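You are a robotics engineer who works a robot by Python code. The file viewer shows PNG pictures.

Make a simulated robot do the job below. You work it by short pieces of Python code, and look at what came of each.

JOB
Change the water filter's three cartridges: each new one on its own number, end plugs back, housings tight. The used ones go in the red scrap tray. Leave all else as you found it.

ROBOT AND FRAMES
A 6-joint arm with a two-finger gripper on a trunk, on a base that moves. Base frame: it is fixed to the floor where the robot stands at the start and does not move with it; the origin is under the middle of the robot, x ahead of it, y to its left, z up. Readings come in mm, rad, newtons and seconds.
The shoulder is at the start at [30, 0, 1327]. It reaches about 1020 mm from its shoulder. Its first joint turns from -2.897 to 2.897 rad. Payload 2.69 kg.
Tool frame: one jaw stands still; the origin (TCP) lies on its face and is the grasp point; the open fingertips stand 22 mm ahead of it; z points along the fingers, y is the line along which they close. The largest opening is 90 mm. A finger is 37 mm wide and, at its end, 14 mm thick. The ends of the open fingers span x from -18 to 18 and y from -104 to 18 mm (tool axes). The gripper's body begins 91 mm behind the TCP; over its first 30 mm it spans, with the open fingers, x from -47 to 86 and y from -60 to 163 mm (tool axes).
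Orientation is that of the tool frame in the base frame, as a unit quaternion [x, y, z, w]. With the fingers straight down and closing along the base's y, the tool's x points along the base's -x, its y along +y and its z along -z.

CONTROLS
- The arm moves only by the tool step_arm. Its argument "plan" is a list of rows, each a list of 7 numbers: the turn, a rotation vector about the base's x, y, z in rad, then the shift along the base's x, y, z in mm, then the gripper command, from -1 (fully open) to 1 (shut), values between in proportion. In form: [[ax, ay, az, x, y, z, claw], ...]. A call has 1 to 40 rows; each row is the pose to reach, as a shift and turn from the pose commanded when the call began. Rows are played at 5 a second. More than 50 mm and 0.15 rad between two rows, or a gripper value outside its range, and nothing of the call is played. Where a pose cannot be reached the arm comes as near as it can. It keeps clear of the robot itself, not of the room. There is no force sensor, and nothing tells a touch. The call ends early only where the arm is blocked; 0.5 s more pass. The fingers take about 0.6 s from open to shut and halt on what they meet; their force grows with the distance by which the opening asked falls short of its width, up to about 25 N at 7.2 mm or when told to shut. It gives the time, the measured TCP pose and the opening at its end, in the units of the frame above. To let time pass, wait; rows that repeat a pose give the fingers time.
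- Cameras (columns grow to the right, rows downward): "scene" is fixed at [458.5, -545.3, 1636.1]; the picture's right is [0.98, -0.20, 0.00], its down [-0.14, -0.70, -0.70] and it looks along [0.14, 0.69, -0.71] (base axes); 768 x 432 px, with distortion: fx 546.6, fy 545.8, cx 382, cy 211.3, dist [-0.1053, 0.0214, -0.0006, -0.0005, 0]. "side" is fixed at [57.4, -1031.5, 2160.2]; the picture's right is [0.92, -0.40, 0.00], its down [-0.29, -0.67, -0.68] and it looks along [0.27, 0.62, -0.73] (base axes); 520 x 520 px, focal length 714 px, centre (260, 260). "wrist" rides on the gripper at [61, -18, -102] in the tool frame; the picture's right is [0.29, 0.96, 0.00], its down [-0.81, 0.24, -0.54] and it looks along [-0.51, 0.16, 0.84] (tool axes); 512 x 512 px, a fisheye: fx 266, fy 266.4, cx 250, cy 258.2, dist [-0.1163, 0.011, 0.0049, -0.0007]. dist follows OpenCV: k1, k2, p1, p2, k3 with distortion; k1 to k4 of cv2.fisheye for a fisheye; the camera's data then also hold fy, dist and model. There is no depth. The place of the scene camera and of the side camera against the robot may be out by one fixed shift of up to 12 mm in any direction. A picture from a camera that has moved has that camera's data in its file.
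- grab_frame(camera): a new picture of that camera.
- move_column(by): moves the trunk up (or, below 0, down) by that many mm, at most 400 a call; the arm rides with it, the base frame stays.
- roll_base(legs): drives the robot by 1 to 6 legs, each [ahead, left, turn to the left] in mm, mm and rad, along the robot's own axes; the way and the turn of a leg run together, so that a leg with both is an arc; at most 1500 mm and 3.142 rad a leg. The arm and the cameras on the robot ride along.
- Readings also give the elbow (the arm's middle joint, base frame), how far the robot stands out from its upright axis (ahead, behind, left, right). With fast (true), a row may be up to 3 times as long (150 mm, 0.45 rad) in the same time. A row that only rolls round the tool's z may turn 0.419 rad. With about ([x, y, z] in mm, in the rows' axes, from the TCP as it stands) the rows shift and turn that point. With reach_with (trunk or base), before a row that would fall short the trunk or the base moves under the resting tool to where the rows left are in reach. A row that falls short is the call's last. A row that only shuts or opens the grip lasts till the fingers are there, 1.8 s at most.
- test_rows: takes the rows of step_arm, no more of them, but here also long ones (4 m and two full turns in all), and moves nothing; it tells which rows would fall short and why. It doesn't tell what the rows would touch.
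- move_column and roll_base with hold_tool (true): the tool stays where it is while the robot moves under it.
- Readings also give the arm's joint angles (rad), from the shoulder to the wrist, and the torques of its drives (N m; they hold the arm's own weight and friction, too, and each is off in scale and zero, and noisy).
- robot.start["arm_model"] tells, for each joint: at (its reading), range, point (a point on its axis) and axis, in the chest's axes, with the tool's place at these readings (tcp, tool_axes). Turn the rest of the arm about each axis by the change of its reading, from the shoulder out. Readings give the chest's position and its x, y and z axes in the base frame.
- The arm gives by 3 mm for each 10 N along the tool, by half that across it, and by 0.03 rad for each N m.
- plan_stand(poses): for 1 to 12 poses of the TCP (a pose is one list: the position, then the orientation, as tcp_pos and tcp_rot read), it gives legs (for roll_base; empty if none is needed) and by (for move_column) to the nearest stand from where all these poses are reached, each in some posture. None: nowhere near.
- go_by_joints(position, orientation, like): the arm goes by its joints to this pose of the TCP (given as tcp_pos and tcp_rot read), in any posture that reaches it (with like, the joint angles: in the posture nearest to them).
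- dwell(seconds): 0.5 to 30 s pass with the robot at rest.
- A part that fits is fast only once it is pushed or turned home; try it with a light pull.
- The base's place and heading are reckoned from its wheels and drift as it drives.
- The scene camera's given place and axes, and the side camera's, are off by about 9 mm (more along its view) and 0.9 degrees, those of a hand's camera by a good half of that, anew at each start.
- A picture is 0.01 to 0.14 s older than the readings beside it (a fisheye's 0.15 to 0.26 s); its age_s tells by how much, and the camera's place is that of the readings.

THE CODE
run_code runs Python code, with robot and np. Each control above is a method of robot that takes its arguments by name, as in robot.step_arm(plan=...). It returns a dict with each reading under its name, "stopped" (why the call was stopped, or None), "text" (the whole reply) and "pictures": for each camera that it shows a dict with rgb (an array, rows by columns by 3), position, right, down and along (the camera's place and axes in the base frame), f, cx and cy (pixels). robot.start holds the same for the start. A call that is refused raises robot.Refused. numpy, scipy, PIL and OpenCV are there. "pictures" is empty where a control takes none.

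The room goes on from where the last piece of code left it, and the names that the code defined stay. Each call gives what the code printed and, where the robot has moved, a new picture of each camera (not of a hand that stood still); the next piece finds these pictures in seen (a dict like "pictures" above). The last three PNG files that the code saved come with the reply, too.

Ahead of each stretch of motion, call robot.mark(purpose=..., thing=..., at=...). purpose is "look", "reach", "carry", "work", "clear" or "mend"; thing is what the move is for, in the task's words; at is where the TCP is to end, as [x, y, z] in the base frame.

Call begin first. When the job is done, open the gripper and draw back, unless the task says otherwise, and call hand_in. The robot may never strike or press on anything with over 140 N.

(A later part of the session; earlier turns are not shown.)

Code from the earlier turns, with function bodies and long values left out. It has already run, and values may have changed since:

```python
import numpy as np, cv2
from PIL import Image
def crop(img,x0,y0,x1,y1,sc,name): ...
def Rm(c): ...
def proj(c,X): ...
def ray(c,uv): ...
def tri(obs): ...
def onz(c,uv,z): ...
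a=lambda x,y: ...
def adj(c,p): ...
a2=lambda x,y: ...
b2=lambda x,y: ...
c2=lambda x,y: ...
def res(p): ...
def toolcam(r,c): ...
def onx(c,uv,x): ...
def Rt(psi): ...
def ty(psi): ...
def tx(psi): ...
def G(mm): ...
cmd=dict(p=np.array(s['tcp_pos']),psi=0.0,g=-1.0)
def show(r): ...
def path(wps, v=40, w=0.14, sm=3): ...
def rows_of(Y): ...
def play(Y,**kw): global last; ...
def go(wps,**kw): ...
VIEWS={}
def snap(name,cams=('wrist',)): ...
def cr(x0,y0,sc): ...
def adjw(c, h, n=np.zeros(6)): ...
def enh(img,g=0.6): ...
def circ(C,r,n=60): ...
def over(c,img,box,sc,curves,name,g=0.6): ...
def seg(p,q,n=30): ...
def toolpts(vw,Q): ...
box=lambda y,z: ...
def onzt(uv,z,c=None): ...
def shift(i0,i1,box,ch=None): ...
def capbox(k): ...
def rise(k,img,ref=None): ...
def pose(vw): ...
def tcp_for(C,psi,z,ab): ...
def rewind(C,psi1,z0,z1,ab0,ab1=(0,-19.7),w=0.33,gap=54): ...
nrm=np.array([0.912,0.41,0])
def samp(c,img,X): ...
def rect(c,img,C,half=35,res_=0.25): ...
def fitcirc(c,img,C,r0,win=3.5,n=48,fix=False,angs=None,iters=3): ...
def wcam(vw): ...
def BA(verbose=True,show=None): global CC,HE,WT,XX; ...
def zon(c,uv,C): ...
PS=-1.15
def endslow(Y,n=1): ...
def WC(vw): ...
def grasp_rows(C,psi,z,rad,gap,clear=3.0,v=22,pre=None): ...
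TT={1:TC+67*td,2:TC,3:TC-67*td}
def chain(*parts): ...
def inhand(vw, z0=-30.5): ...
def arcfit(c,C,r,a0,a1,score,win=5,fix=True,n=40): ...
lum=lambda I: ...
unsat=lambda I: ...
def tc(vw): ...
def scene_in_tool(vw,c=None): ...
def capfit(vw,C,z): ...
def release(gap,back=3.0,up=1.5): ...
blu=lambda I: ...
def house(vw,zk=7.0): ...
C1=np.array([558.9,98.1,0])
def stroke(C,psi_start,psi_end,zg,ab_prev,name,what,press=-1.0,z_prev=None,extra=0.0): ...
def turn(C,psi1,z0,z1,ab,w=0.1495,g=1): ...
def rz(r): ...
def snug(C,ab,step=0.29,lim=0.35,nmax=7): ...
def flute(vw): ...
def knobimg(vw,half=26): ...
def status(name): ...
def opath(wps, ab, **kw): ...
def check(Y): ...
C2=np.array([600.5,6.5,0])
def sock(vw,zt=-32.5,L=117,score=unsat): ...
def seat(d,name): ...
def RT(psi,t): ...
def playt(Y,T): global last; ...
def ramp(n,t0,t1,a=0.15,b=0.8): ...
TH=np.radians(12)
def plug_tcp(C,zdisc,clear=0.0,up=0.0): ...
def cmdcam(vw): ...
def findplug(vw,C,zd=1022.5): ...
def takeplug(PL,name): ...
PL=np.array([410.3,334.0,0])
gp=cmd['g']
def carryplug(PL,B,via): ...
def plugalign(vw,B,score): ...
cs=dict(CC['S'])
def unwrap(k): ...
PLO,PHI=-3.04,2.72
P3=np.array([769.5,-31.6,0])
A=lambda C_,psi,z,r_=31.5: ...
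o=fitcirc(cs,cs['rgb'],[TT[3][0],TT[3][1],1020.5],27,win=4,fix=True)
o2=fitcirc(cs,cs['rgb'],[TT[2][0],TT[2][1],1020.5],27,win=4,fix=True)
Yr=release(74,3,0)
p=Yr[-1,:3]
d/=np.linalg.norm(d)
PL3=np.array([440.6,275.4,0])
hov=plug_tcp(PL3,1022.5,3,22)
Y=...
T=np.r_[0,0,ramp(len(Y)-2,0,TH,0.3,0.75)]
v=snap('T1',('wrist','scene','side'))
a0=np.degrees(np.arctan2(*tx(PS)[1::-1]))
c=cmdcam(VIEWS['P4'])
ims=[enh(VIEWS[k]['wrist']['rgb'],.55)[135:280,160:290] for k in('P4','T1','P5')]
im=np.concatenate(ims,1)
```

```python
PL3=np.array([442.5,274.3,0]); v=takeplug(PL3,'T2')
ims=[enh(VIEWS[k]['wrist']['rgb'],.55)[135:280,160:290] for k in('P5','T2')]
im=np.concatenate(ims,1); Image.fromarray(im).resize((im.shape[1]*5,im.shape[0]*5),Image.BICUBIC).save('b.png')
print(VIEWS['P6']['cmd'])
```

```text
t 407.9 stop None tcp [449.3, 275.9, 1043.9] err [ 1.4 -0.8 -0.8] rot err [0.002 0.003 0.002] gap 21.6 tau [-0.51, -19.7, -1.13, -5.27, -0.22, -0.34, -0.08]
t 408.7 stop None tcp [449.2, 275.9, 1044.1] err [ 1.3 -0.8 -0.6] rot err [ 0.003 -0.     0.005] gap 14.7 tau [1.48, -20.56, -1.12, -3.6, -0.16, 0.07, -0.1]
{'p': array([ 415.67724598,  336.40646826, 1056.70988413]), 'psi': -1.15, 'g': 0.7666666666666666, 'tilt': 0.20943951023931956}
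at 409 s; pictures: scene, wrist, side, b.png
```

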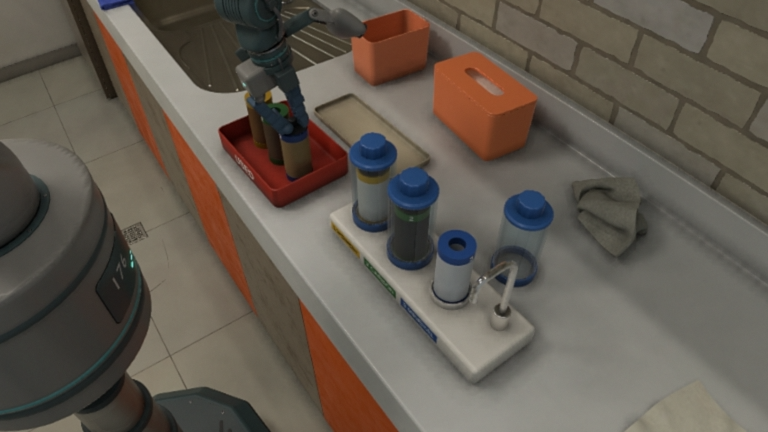

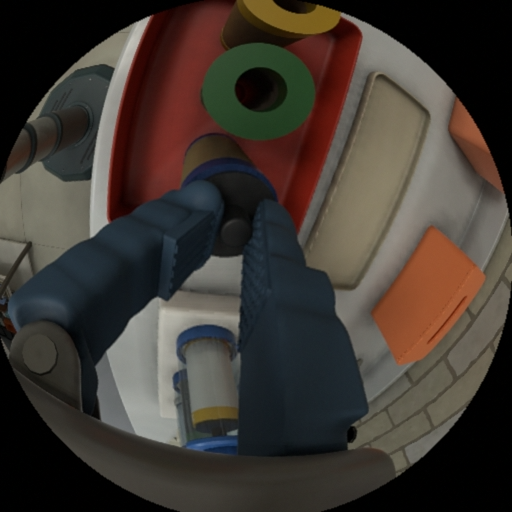

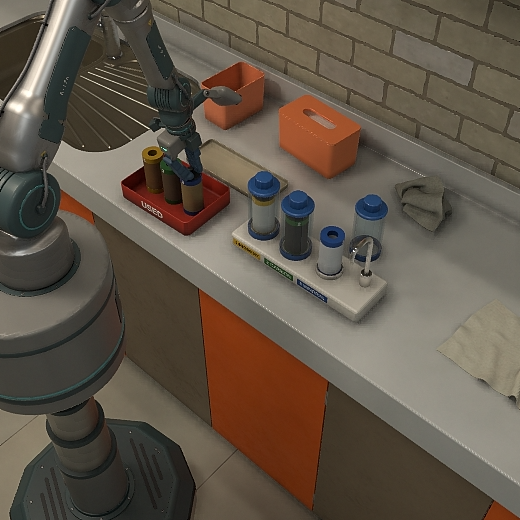

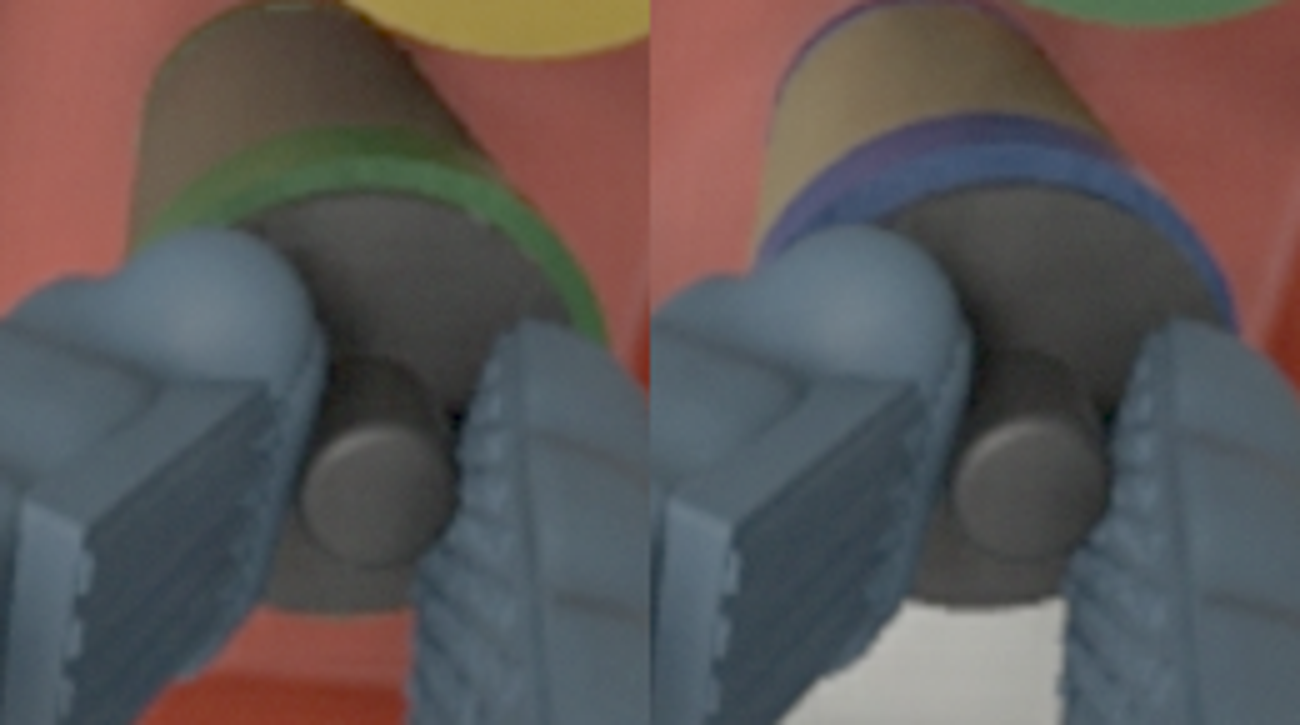

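```python
B3=np.array([642.6,-84.2,0])
robot.mark(purpose='carry',thing='end plug 3 into the new cartridge 3',at=list(plug_tcp(B3,1061.7)))
r=playt([np.r_[cmd['p']+[0,0,z],PS,gp] for z in(3,7,12)],TH); assert 13.5<r['finger_gap']<15.6
d=(B3-PL3)/np.linalg.norm(B3-PL3)
r=carryplug(PL3,B3,[(PL3+50*d,1150),(PL3+120*d,1172),(B3-45*d,1178)])
v=snap('T3',('wrist','scene','side')); out=plugalign(v,B3,lambda I:I[...,2]-I[...,0])
```

```text
t 409.7 stop None tcp [449.3, 274.9, 1057.4] err [ 1.4 -1.8  0.7] rot err [0.001 0.005 0.008] gap 14.3 tau [0.01, -20.88, -1.67, -5.73, 0.01, -0.2, -0.18]
[[448.0, 277.0, 1063.0], [448.0, 277.0, 1076.0], [452.0, 269.0, 1099.0], [462.0, 252.0, 1124.0], [477.0, 224.0, 1147.0], [494.0, 193.0, 1163.0], [514.0, 159.0, 1170.0], [533.0, 124.0, 1173.0], [553.0, 88.0, 1174.0], [572.0, 53.0, 1175.0], [592.0, 18.0, 1176.0], [612.0, -18.0, 1177.0], [630.0, -51.0, 1174.0], [642.0, -72.0, 1166.0], [648.0, -82.0, 1152.0], [648.0, -82.0, 1134.0], [648.0, -82.0, 1123.0], [648.0, -82.0, 1117.0], [648.0, -82.0, 1117.0]]
t 414.4 stop None tcp [646.3, -81.7, 1117.9] err [-1.5  0.2  0.9] rot err [-0.003 -0.003 -0.003] gap 14.3 tau [0.99, -25.85, -1.36, -8.15, 0.15, -0.21, -0.18]
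disc (array([ 640.68,  -82.54, 1093.59]), np.float64(24.4), 0.11) knob (array([ 642.65176506,  -82.60657129, 1109.08612501]), np.float64(7.60156108672897), np.float64(0.18819395462368682), 48) cartridge (array([ 641.58531958,  -81.83703932, 1059.3       ]), np.float64(26.9992180180101), np.float64(0.23933023299096945), 49)
at 414 s; pictures: scene, wrist, side, a.png
```

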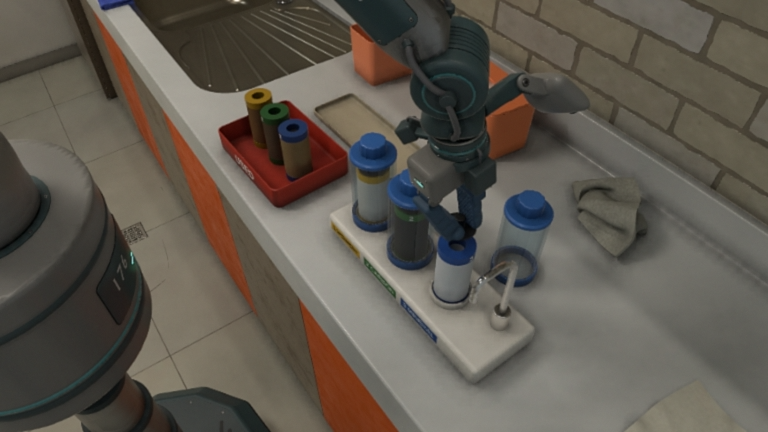

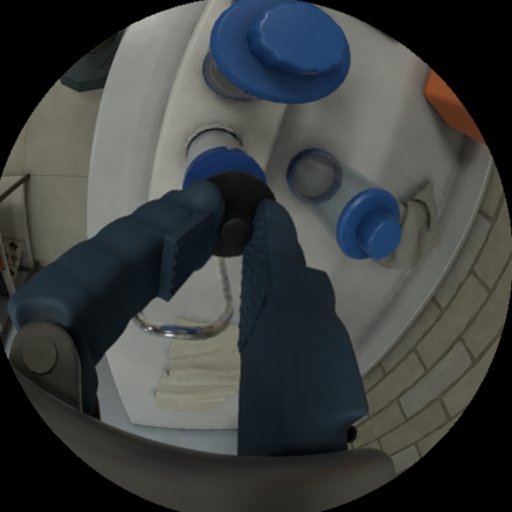

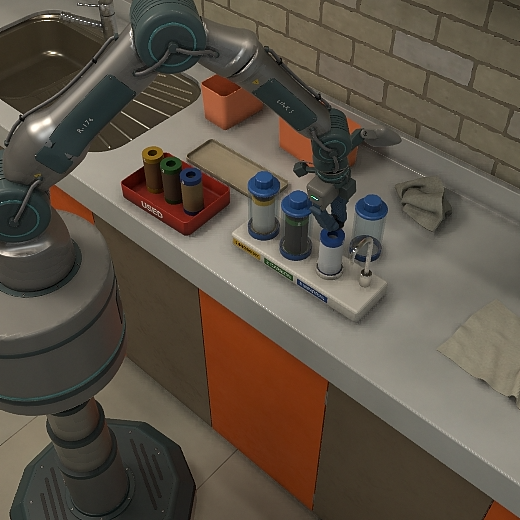

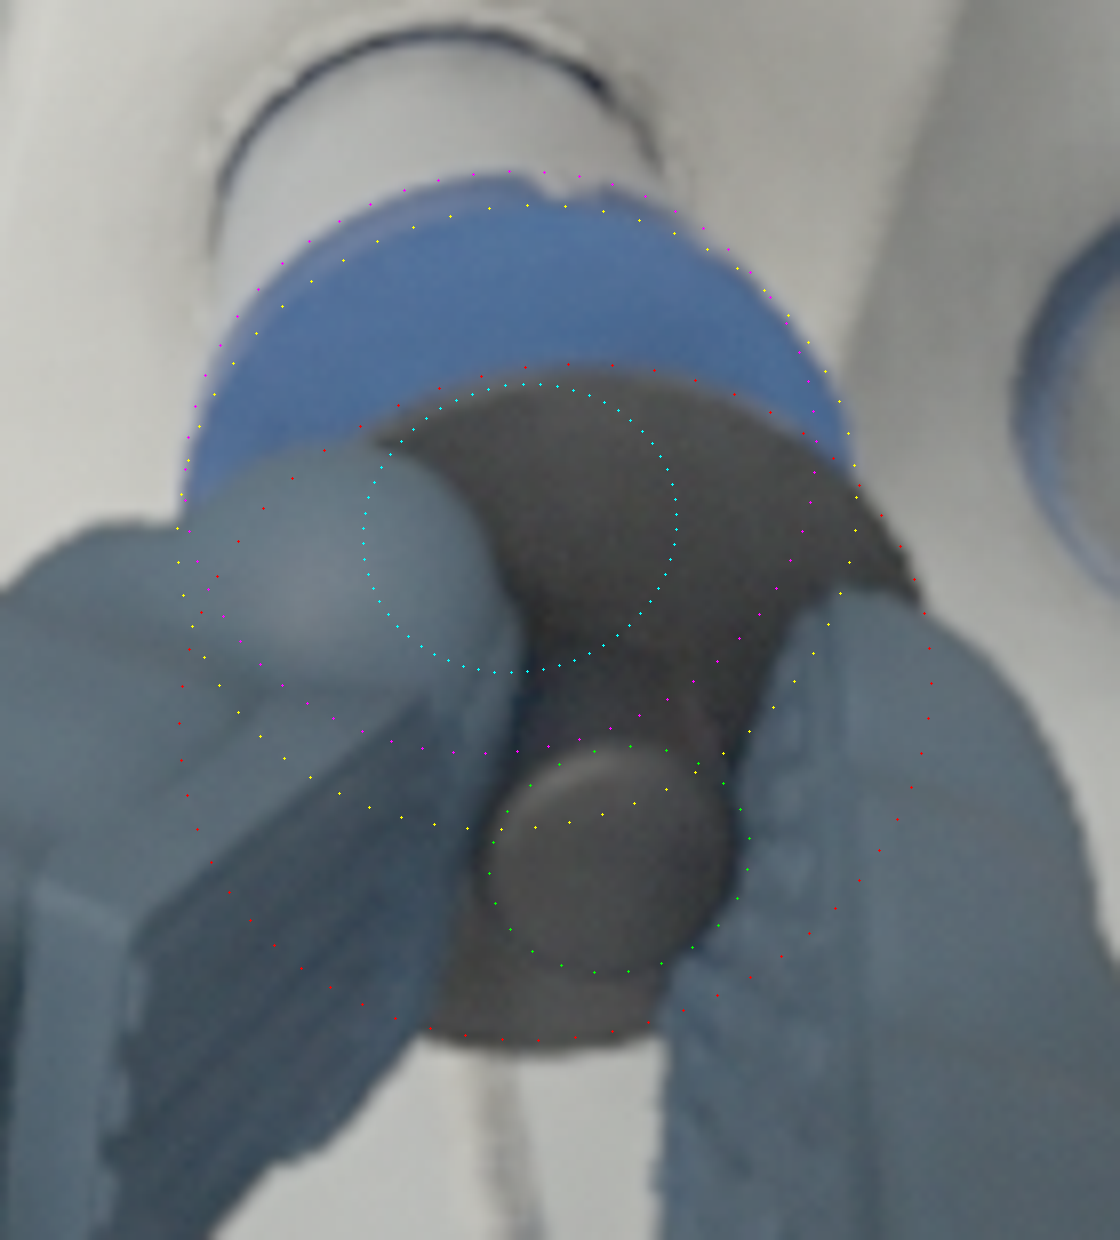

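```python
p0=cmd['p'][:2]+[0.0,0.5]
Y=np.array([np.r_[p0,z,PS,gp] for z in(1112,1105,1098,1092,1087,1084.0)])
r=playt(Y,TH); v=snap('T4',('wrist','scene','side')); print(pose(v)[0])
ims=[enh(VIEWS[k]['wrist']['rgb'],.55)[125:280,160:300] for k in('P8','T4')]
im=np.concatenate(ims,1); Image.fromarray(im).resize((im.shape[1]*5,im.shape[0]*5),Image.BICUBIC).save('a.png')
crop(enh(v['scene']['rgb']),415,205,495,320,8,'b.png')
```

```text
t 416.2 stop None tcp [647.9, -81.6, 1083.3] err [ 0.1 -0.2 -0.7] rot err [-0.003 -0.003 -0.003] gap 14.3 tau [-0.12, -25.27, -1.15, -7.7, 0.1, -0.09, -0.08]
[ 647.48085487  -81.6481766  1084.82397364]
at 416 s; pictures: scene, wrist, side, a.png, b.png
```

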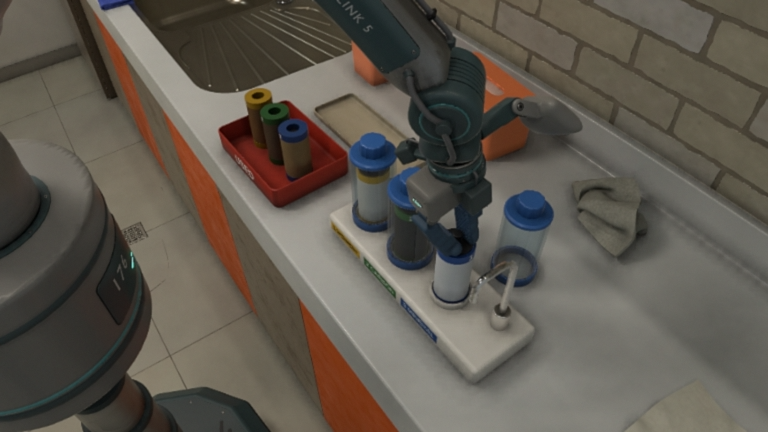

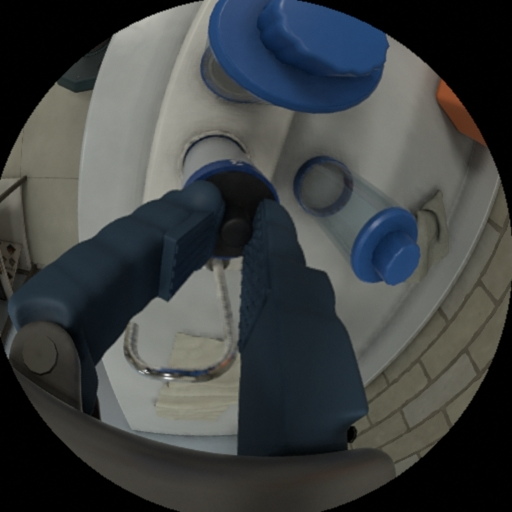

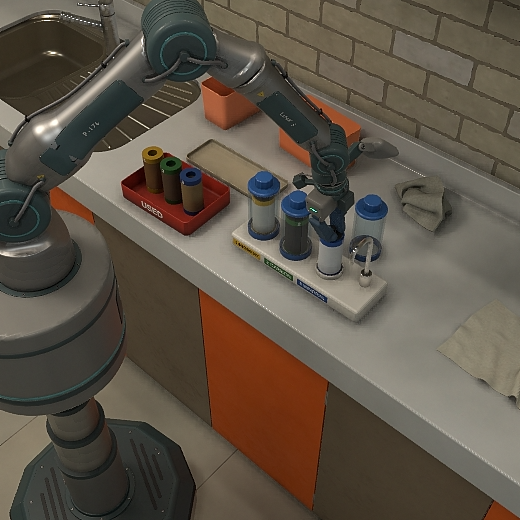

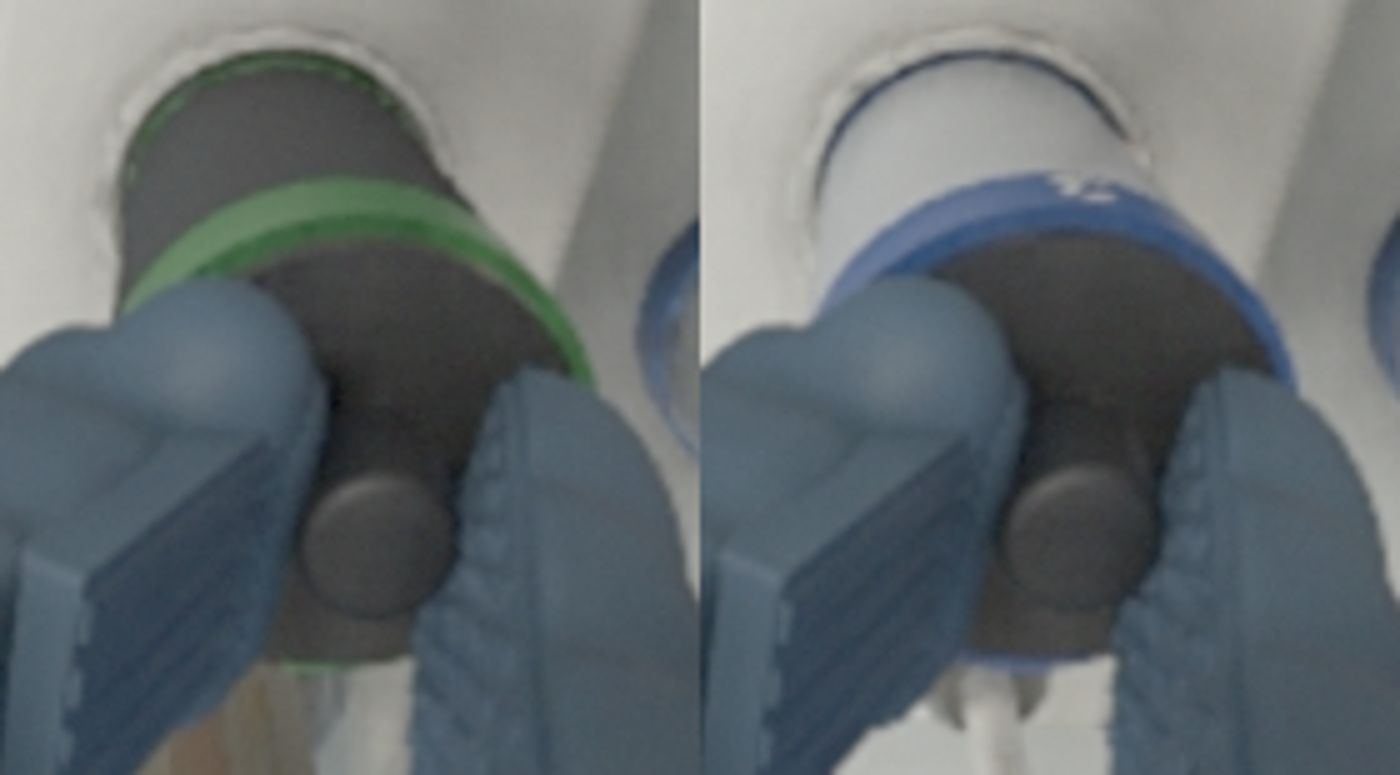

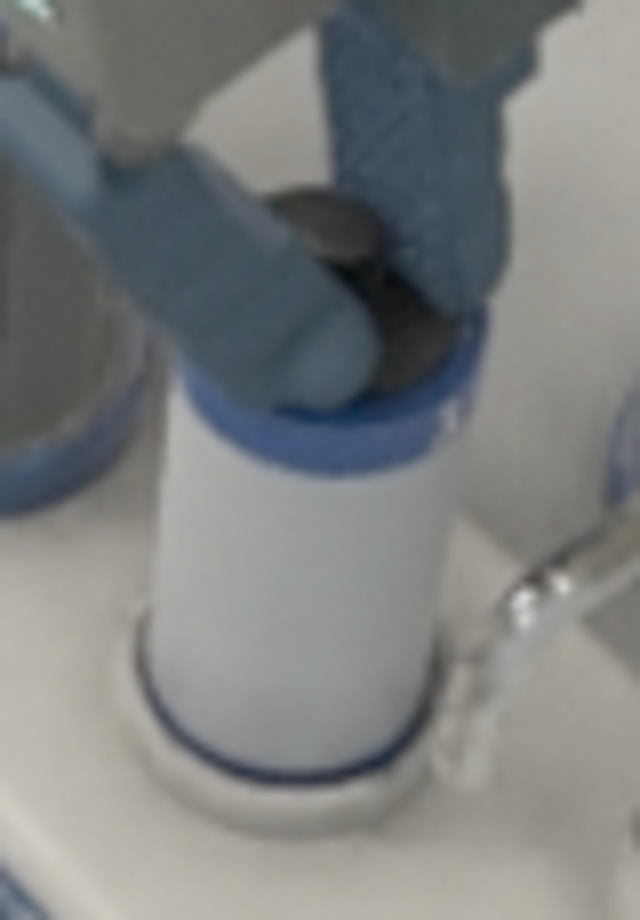

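```python
p=cmd['p'].copy()
Yr=np.array([np.r_[p+[0,0,1.0],PS,G(24)],np.r_[p+2*ty(PS)+[0,0,3],PS,G(24)],np.r_[p+2.5*ty(PS)+[0,0,14],PS,G(25)]])
PH=-0.8
hov=tcp_for(P3,PH,1104,(0,-19.8-3.5))
Y=chain(lambda:Yr,lambda:endslow(path([(np.r_[p[:2]+6*ty(PS)[:2],1128],PS,G(30),25),(np.r_[hov[:2]-25*ty(PS)[:2],1130],PH-0.05,G(54),35),(hov,PH,G(54),20)])))
T=np.r_[[TH]*3,ramp(len(Y)-3,TH,0,0.1,0.6)]
robot.mark(purpose='clear',thing='end plug 3',at=list(Yr[-1,:3]))
playt(Y[:3],T[:3])
robot.mark(purpose='reach',thing='housing 3',at=list(tcp_for(P3,PH,1074,(0,-19.8))))
playt(Y[3:],T[3:])
v=snap('U1',('wrist','scene')); print(capfit(v,P3,1043.4))
c=cmdcam(v); o=fitcirc(c,c['rgb'],[P3[0],P3[1],1043.4],38,win=4,n=72); print(o)
ims=[enh(VIEWS[k]['scene']['rgb'],.6)[215:320,420:490] for k in('R6','U1')]
im=np.concatenate(ims,1); Image.fromarray(im).resize((im.shape[1]*8,im.shape[0]*8),Image.BICUBIC).save('b.png')
```

```text
t 417.6 stop None tcp [650.5, -80.1, 1098.7] err [0.4 0.3 0.7] rot err [-0.002  0.003  0.   ] gap 25.4 tau [1.21, -26.68, -1.1, -7.74, 0.06, -0.27, -0.17]
t 421.0 stop None tcp [788.0, -16.1, 1104.3] err [ 1.8 -0.7  0.3] rot err [0.001 0.002 0.001] gap 53.6 tau [-0.12, -32.65, -1.39, -10.0, -0.09, -0.24, -0.14]
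(array([ 771.82668687,  -30.92987129, 1043.4       ]), np.float64(37.370244190173175), np.float64(0.09884305146799477), 72)
(array([ 770.38681079,  -30.51648645, 1043.4       ]), np.float64(37.321927669242), np.float64(0.09606072702332824), 72)
at 421 s; pictures: scene, wrist, side, b.png
```

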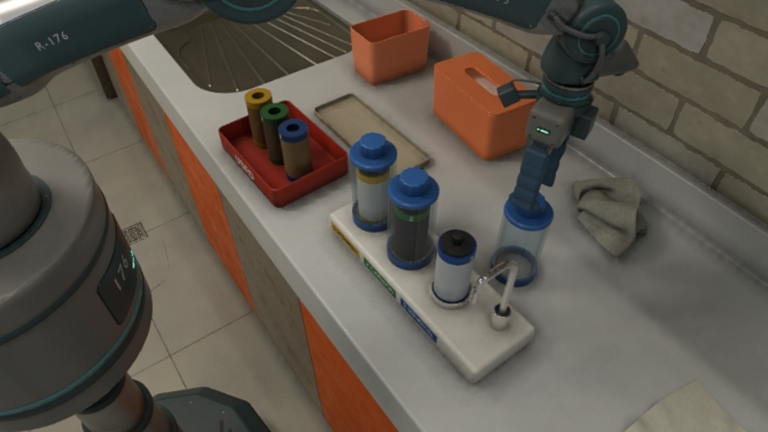

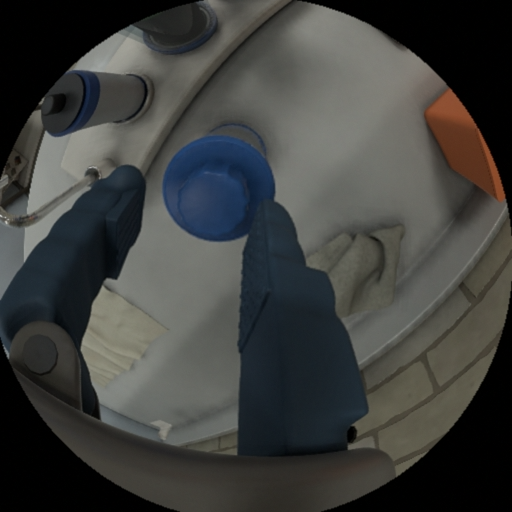

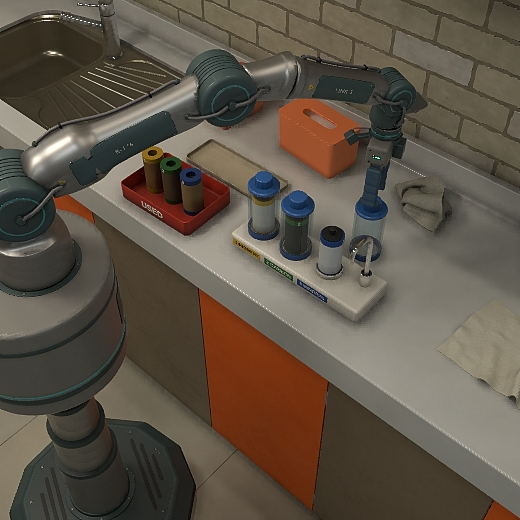

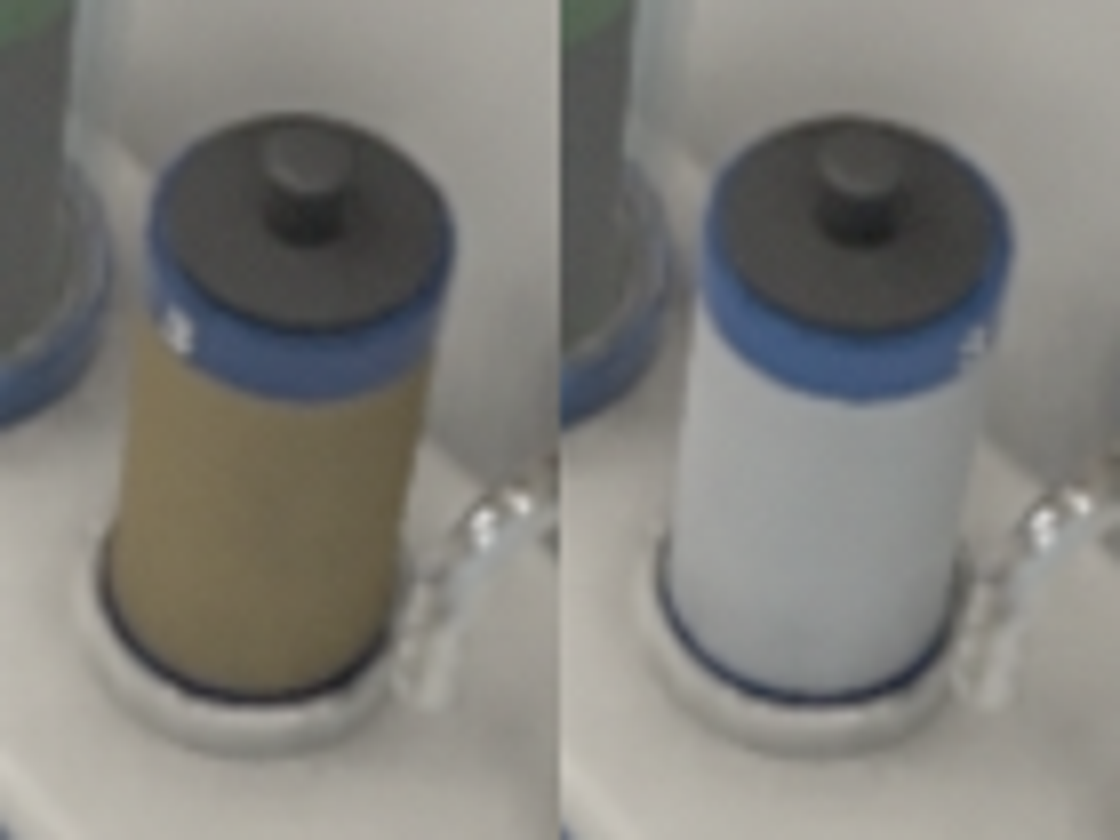

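```python
Pg=np.array([770.5,-30.7,0])
Y=grasp_rows(Pg,PH,1074,19.8,54,clear=3.5,v=14)
r=play(Y); v,Ct,Cb=status('U2'); print(house(v))
assert 39<r['finger_gap']<41.5 and abs(Ct[0])<2.5 and 29.5<Ct[2]<33.5
ABh=(float(Ct[0])+0.4,-19.5); Cd=np.array([642.6,-84.9,0])
Y=endslow(opath([(Pg,1090,PH,1,12),(Pg-6*nrm,1262,PH,1,42),(Pg-40*nrm,1287,PH,1,42),(Cd+25*nrm,1287,PH,1,38),(Cd,1282,PH,1,18),(Cd,1266,PH,1,14)],ABh)); check(Y)
robot.mark(purpose='carry',thing='housing 3 over the new cartridge 3',at=list(tcp_for(Cd,PH,1125,ABh)))
r=play(Y); v,Ct,Cb=status('U3'); print(house(v))
p,R,_,_=pose(v); b=house(v)[1][0]; zb=(p+R@b)[2]; print('bottom (wrist)',p+R@b)
cs['rgb']=v['scene']['rgb']; print('ring',arcfit(cs,[642.6,-85,zb],36.5,190,330,blu,win=4))
print('cart',fitcirc(cs,VIEWS['U1']['scene']['rgb'],[642.6,-85,1060],27,win=3,fix=True))
over(cs,cs['rgb'],(415,180,505,320),7,[circ(np.array([642.6,-85,zb]),36.5),circ(np.array([642.6,-85,1060]),27)],'a.png')
```

```text
t 423.2 stop None tcp [783.5, -16.9, 1074.5] err [-1.2  0.   0.5] rot err [ 0.     0.    -0.001] gap 40.1
   q [0.023, 1.201, 0.0, 0.798, 0.0, 1.138, 0.778] tau [0.35, -34.11, -1.07, -9.9, -0.24, -0.19, -0.11]
U2 cap in tool [ -1.29 -19.65  31.79] cap [ 770.9  -31.7 1042.3] tcp [ 784.1  -17.1 1074.1]
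(array([ -1.29, -19.65,  31.79]), (array([  1.28, -17.53, 176.29]), np.float64(36.5), 0.16))
14 rows; max step 41.8 0.0 every row is in reach
t 426.9 stop None tcp [655.3, -70.7, 1268.3] err [-0.7 -0.   2.3] rot err [-0.001 -0.002 -0.001] gap 40.1
   q [0.113, 0.621, 0.0, 1.393, 0.0, 1.121, 0.688] tau [0.56, -26.61, -1.56, -10.15, -0.12, 0.07, -0.27]
U3 cap in tool [ -1.28 -19.6   31.77] cap [ 642.5  -85.3 1237. ] tcp [ 655.7  -70.8 1268.8]
(array([ -1.28, -19.6 ,  31.77]), (array([  1.36, -17.62, 176.27]), np.float64(36.5), 0.19))
bottom (wrist) [ 642.34093876  -82.14626702 1092.46945096]
ring (array([ 643.04,  -87.75, 1092.47]), np.float64(36.5), 0.21)
cart (array([ 642.56228907,  -86.16150068, 1060.        ]), np.float64(26.413055018704974), np.float64(0.40590451990638243), 48)
at 427 s; pictures: scene, wrist, side, a.png
```

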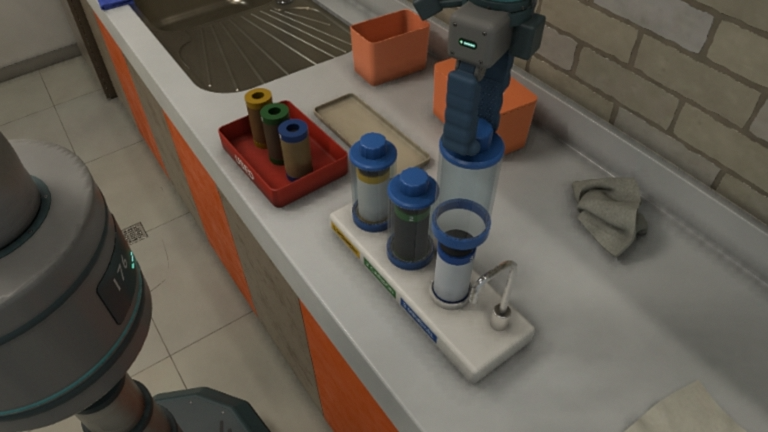

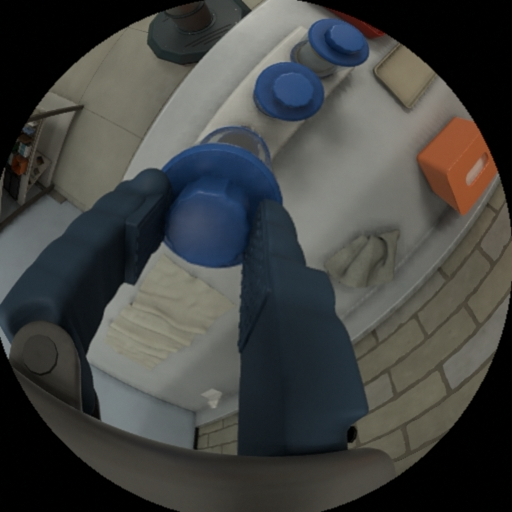

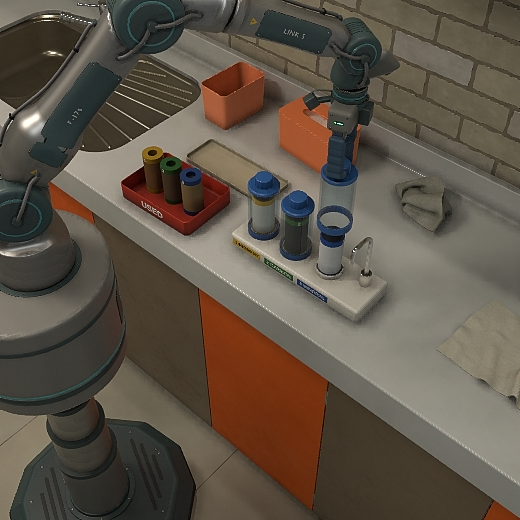

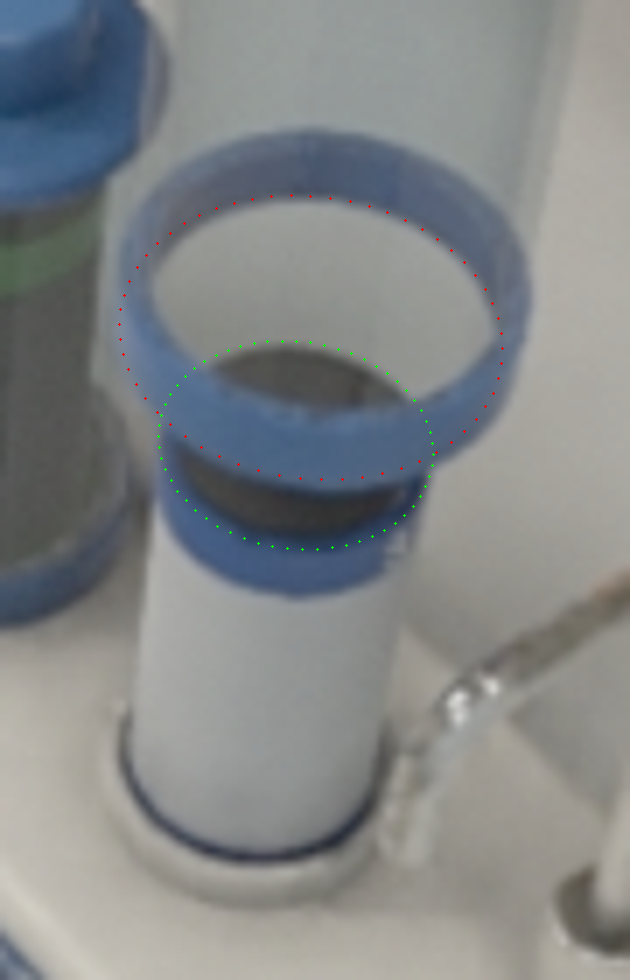

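```python
Cd=np.array([642.0,-85.0,0])
Y=endslow(opath([(Cd,1228,PH,1,12),(Cd,1160,PH,1,26),(Cd,1138,PH,1,14)],ABh))
r=play(Y); v,Ct,Cb=status('U4'); print(house(v))
p,R,_,_=pose(v); b=house(v)[1][0]; print('bottom (wrist)',p+R@b)
cs['rgb']=v['scene']['rgb']; zb=(p+R@b)[2]
print('ring',arcfit(cs,[642.6,-85,zb],36.5,190,310,blu,win=4))
over(cs,cs['rgb'],(410,230,500,330),8,[circ(np.array([642.7,-85,zb]),36.5),circ(np.array([642.7,-85,955]),29.3)],'a.png')
```

```text
t 429.3 stop None tcp [656.7, -71.5, 1137.0] err [ 1.3 -0.7 -1. ] rot err [-0.001 -0.002 -0.001] gap 40.1
   q [0.113, 0.775, 0.0, 1.496, 0.0, 0.866, 0.688] tau [0.66, -28.25, -0.78, -10.22, -0.01, -0.06, -0.19]
U4 cap in tool [ -1.39 -19.6   31.93] cap [ 643.2  -85.8 1105.6] tcp [ 656.2  -71.2 1137.5]
(array([ -1.39, -19.6 ,  31.93]), (array([  1.2 , -17.6 , 176.43]), np.float64(36.5), 0.21))
bottom (wrist) [643.04455948 -82.57780142 961.05055943]
ring (array([643.11, -87.36, 961.05]), np.float64(36.5), 0.29)
at 429 s; pictures: scene, wrist, side, a.png
```

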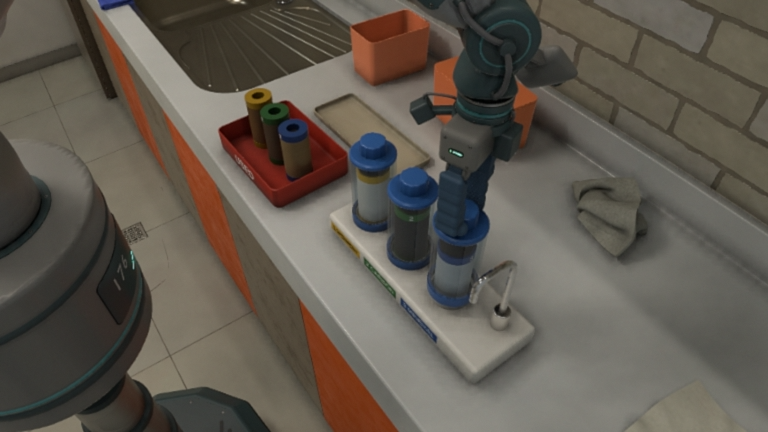

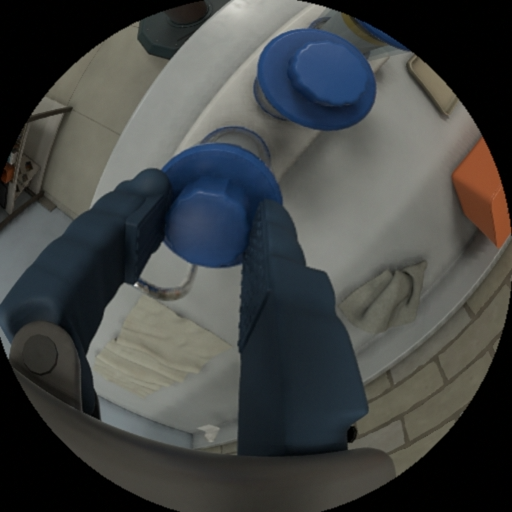

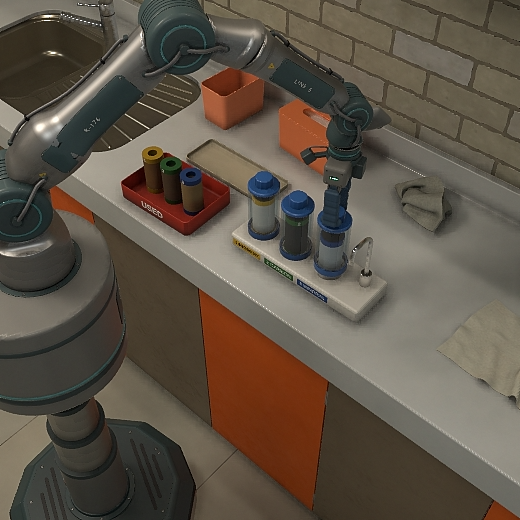

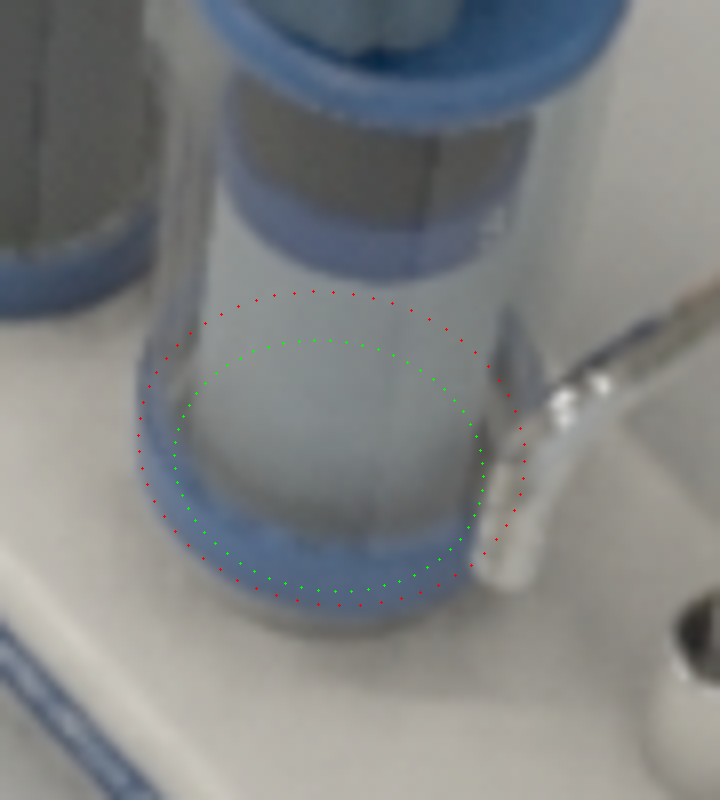

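```python
Cd=Cd+[-0.8,0.9,0]
Y=np.array([np.r_[tcp_for(Cd,PH,z,ABh),PH,1] for z in(1135,1131,1127,1124.2,1124.2)])
r=play(Y); v,Ct,Cb=status('U5'); print(house(v))
cs['rgb']=v['scene']['rgb']; print('ring',arcfit(cs,[642.6,-85,950],36.5,190,300,blu,win=4))
```

```text
t 430.3 stop None tcp [656.9, -69.6, 1125.8] err [2.3 0.3 1.6] rot err [-0.003 -0.003 -0.001] gap 40.1
   q [0.11, 0.789, 0.0, 1.501, -0.005, 0.845, 0.695] tau [1.58, -25.37, -1.18, -6.31, -0.46, 1.1, -0.08]
U5 cap in tool [ -1.35 -19.72  32.14] cap [ 643.3  -83.5 1093.6] tcp [ 656.4  -68.7 1125.8]
(array([ -1.35, -19.72,  32.14]), (array([  1.44, -18.41, 176.64]), np.float64(36.5), 0.15))
ring (array([642.52, -85.57, 950.  ]), np.float64(36.5), 0.19)
at 430 s; pictures: scene, wrist, side
```

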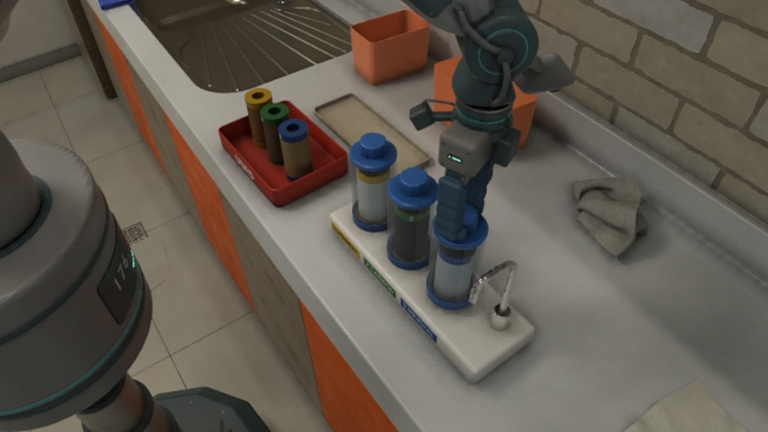

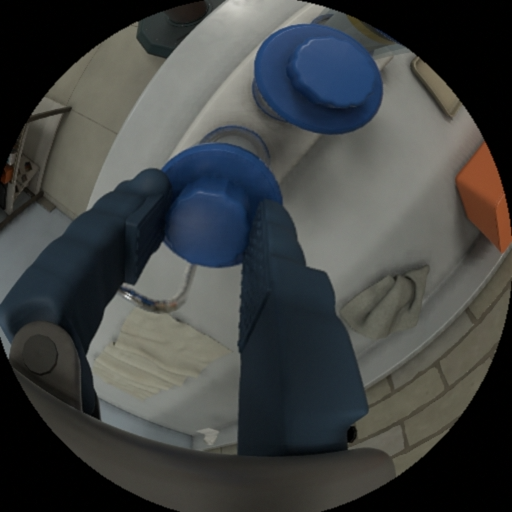

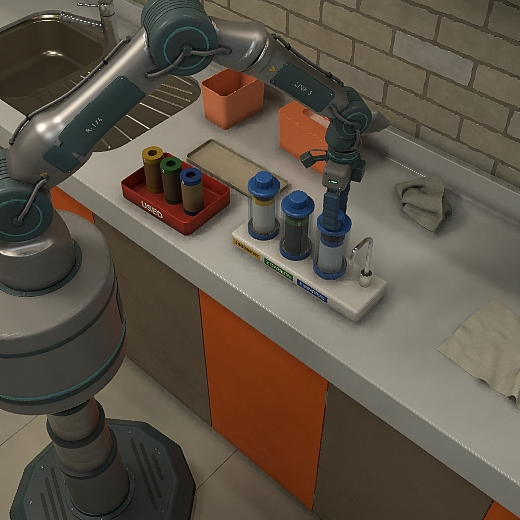

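```python
C3=np.array([642.3,-84.4,0]); ab=(-1.3,-19.7)
Y=turn(C3,PLO,1124.5,1123.6,ab); check(Y)
robot.mark(purpose='work',thing='housing 3: screw on',at=list(Y[-1,:3]))
r=play(Y); v,Ct,Cb=status('U6')
assert not r['stopped']
ab,v=stroke(C3,PHI,PLO,1124.4,ab,'U7','housing 3',z_prev=1124.8)
```

```text
16 rows; max step 2.9 0.149 every row is in reach
t 433.9 stop None tcp [645.8, -103.9, 1125.5] err [ 0.2 -0.   1.9] rot err [ 0.    -0.002 -0.002] gap 40.1
   q [0.169, 0.78, 0.0, 1.522, 0.003, 0.833, 2.871] tau [2.08, -26.34, -0.92, -7.18, -0.54, 0.4, -0.07]
U6 cap in tool [ -1.35 -19.58  31.27] cap [ 642.4  -84.8 1095. ] tcp [ 645.6 -104.2 1126.2]
t 439.1 stop None tcp [634.1, -103.2, 1124.9] err [-0.1 -0.8  0.5] rot err [-0.002  0.002  0.002] gap 40.3
   q [0.169, 0.761, 0.0, 1.56, 0.002, 0.817, -2.894] tau [2.44, -25.31, -0.83, -7.76, -0.51, 0.56, -0.12]
U7a cap in tool [ -1.27 -20.04  31.99] cap [ 641.5  -84.4 1093.5] tcp [ 634.5 -103.2 1125.5]
t 447.5 stop None tcp [645.8, -104.5, 1123.1] err [ 0.2 -0.6  1.5] rot err [ 0.    -0.002 -0.004] gap 40.3
   q [0.168, 0.785, 0.0, 1.52, -0.002, 0.829, 2.876] tau [0.57, -26.18, -1.51, -8.84, -0.5, -0.5, -0.07]
U7b cap in tool [ -1.31 -19.78  31.32] cap [ 642.3  -84.7 1091.8] tcp [ 645.5 -104.2 1123.1]
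at 448 s; pictures: scene, wrist, side
```

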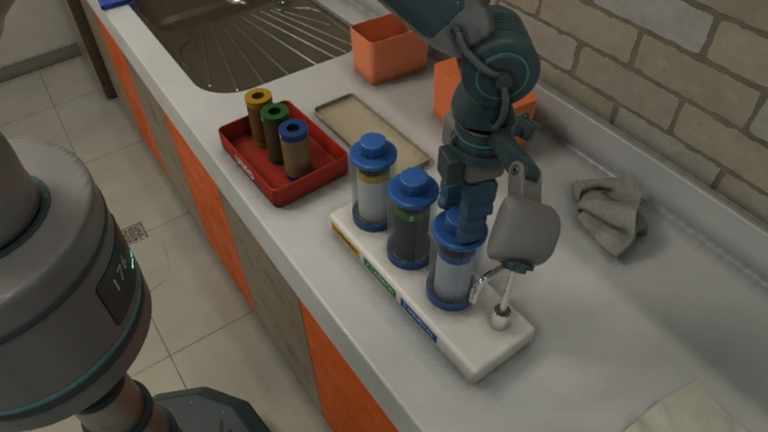

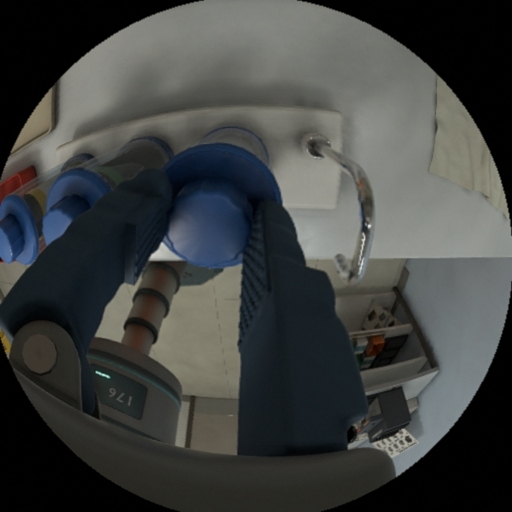

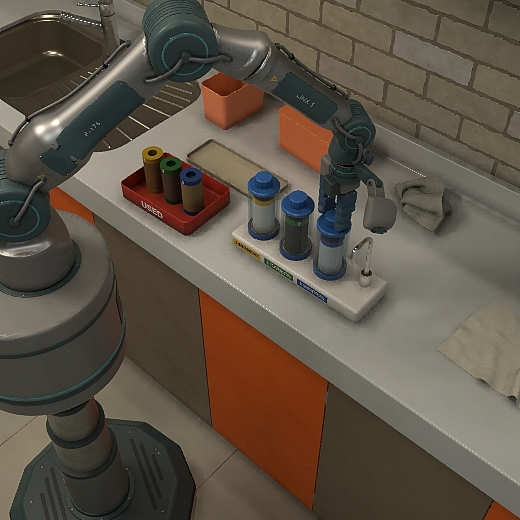

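```python
ab,v=stroke(C3,PHI,PLO,1122.0,ab,'U8','housing 3',z_prev=1122.4)
assert not last['stopped'] and last['joint torques'][6]<0.3
ab,v=stroke(C3,PHI,-2.08,1119.6,ab,'U9','housing 3',z_prev=1120.0)
assert not last['stopped']
robot.mark(purpose='work',thing='housing 3: tighten to its stop',at=list(tcp_for(C3,-2.66,1116,ab)))
snug(C3,ab); v,Ct,Cb=status('U10')
keys=('U9a','U9b','U10','Q9b','Q10')
U=[unwrap(k) for k in keys]
im=np.concatenate([np.r_[enh(np.clip(u,0,255).astype(np.uint8),.5),np.zeros((3,720,3),np.uint8)] for u in U],0)
Image.fromarray(im).resize((1440,im.shape[0]*2),Image.BICUBIC).save('a.png')
```

```text
t 453.2 stop None tcp [635.2, -103.9, 1122.9] err [ 1.  -1.5  0.9] rot err [ 0.002 -0.002  0.001] gap 40.1
   q [0.169, 0.764, 0.0, 1.564, 0.002, 0.808, -2.892] tau [1.4, -25.98, 0.21, -6.5, -0.35, 0.55, -0.15]
U8a cap in tool [ -1.87 -19.71  31.96] cap [ 641.8  -83.8 1091.5] tcp [ 635.3 -102.6 1123.4]
t 461.6 stop None tcp [645.7, -104.6, 1120.5] err [-0.5 -0.7  1.1] rot err [-0.004 -0.002  0.004] gap 40.1
   q [0.168, 0.789, 0.0, 1.522, -0.003, 0.824, 2.873] tau [2.36, -27.78, -1.46, -9.14, -0.5, -0.08, 0.0]
U8b cap in tool [ -1.85 -19.81  31.87] cap [ 642.5  -85.  1088.7] tcp [ 646.3 -104.4 1120.6]
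t 466.9 stop None tcp [634.4, -102.7, 1120.0] err [ 0.2 -0.3  0.4] rot err [0.003 0.003 0.006] gap 40.1
   q [0.169, 0.768, 0.0, 1.564, 0.005, 0.808, -2.897] tau [1.4, -26.22, -1.11, -7.02, -0.46, 0.37, -0.1]
U9a cap in tool [ -1.14 -19.71  32.67] cap [ 641.8  -83.9 1087.7] tcp [ 634.9 -102.5 1120.3]
t 474.1 stop None tcp [660.8, -93.6, 1119.0] err [ 0.7 -0.6  2. ] rot err [ 0.004 -0.002  0.002] gap 40.1
   q [0.15, 0.817, 0.0, 1.47, 0.007, 0.848, 1.923] tau [1.4, -26.86, -1.11, -6.96, -0.47, 0.4, 0.03]
U9b cap in tool [ -1.11 -19.83  32.32] cap [ 643.2  -84.4 1086.5] tcp [ 660.9  -93.3 1118.9]
t 474.9 stop None tcp [656.2, -96.9, 1118.9] err [-0.7  0.9  2. ] rot err [ 0.001 -0.002  0.006] gap 40.1
   q [0.157, 0.813, 0.0, 1.478, 0.005, 0.843, 2.203] tau [2.6, -26.11, -2.31, -9.09, -0.65, -0.2, 0.08]
   psi -2.37
t 475.7 stop None tcp [653.2, -101.8, 1118.6] err [ 0.7 -0.4  1.9] rot err [-0.002 -0.007  0.016] gap 40.2
   q [0.162, 0.803, 0.0, 1.499, 0.0, 0.829, 2.484] tau [2.7, -27.05, -0.8, -8.49, 0.12, -0.41, 0.35]
   psi -2.66
U10 cap in tool [ -0.01 -20.36  32.24] cap [ 643.8  -83.2 1086.5] tcp [ 653.3 -101.1 1118.8]
at 476 s; pictures: scene, wrist, side, a.png
```

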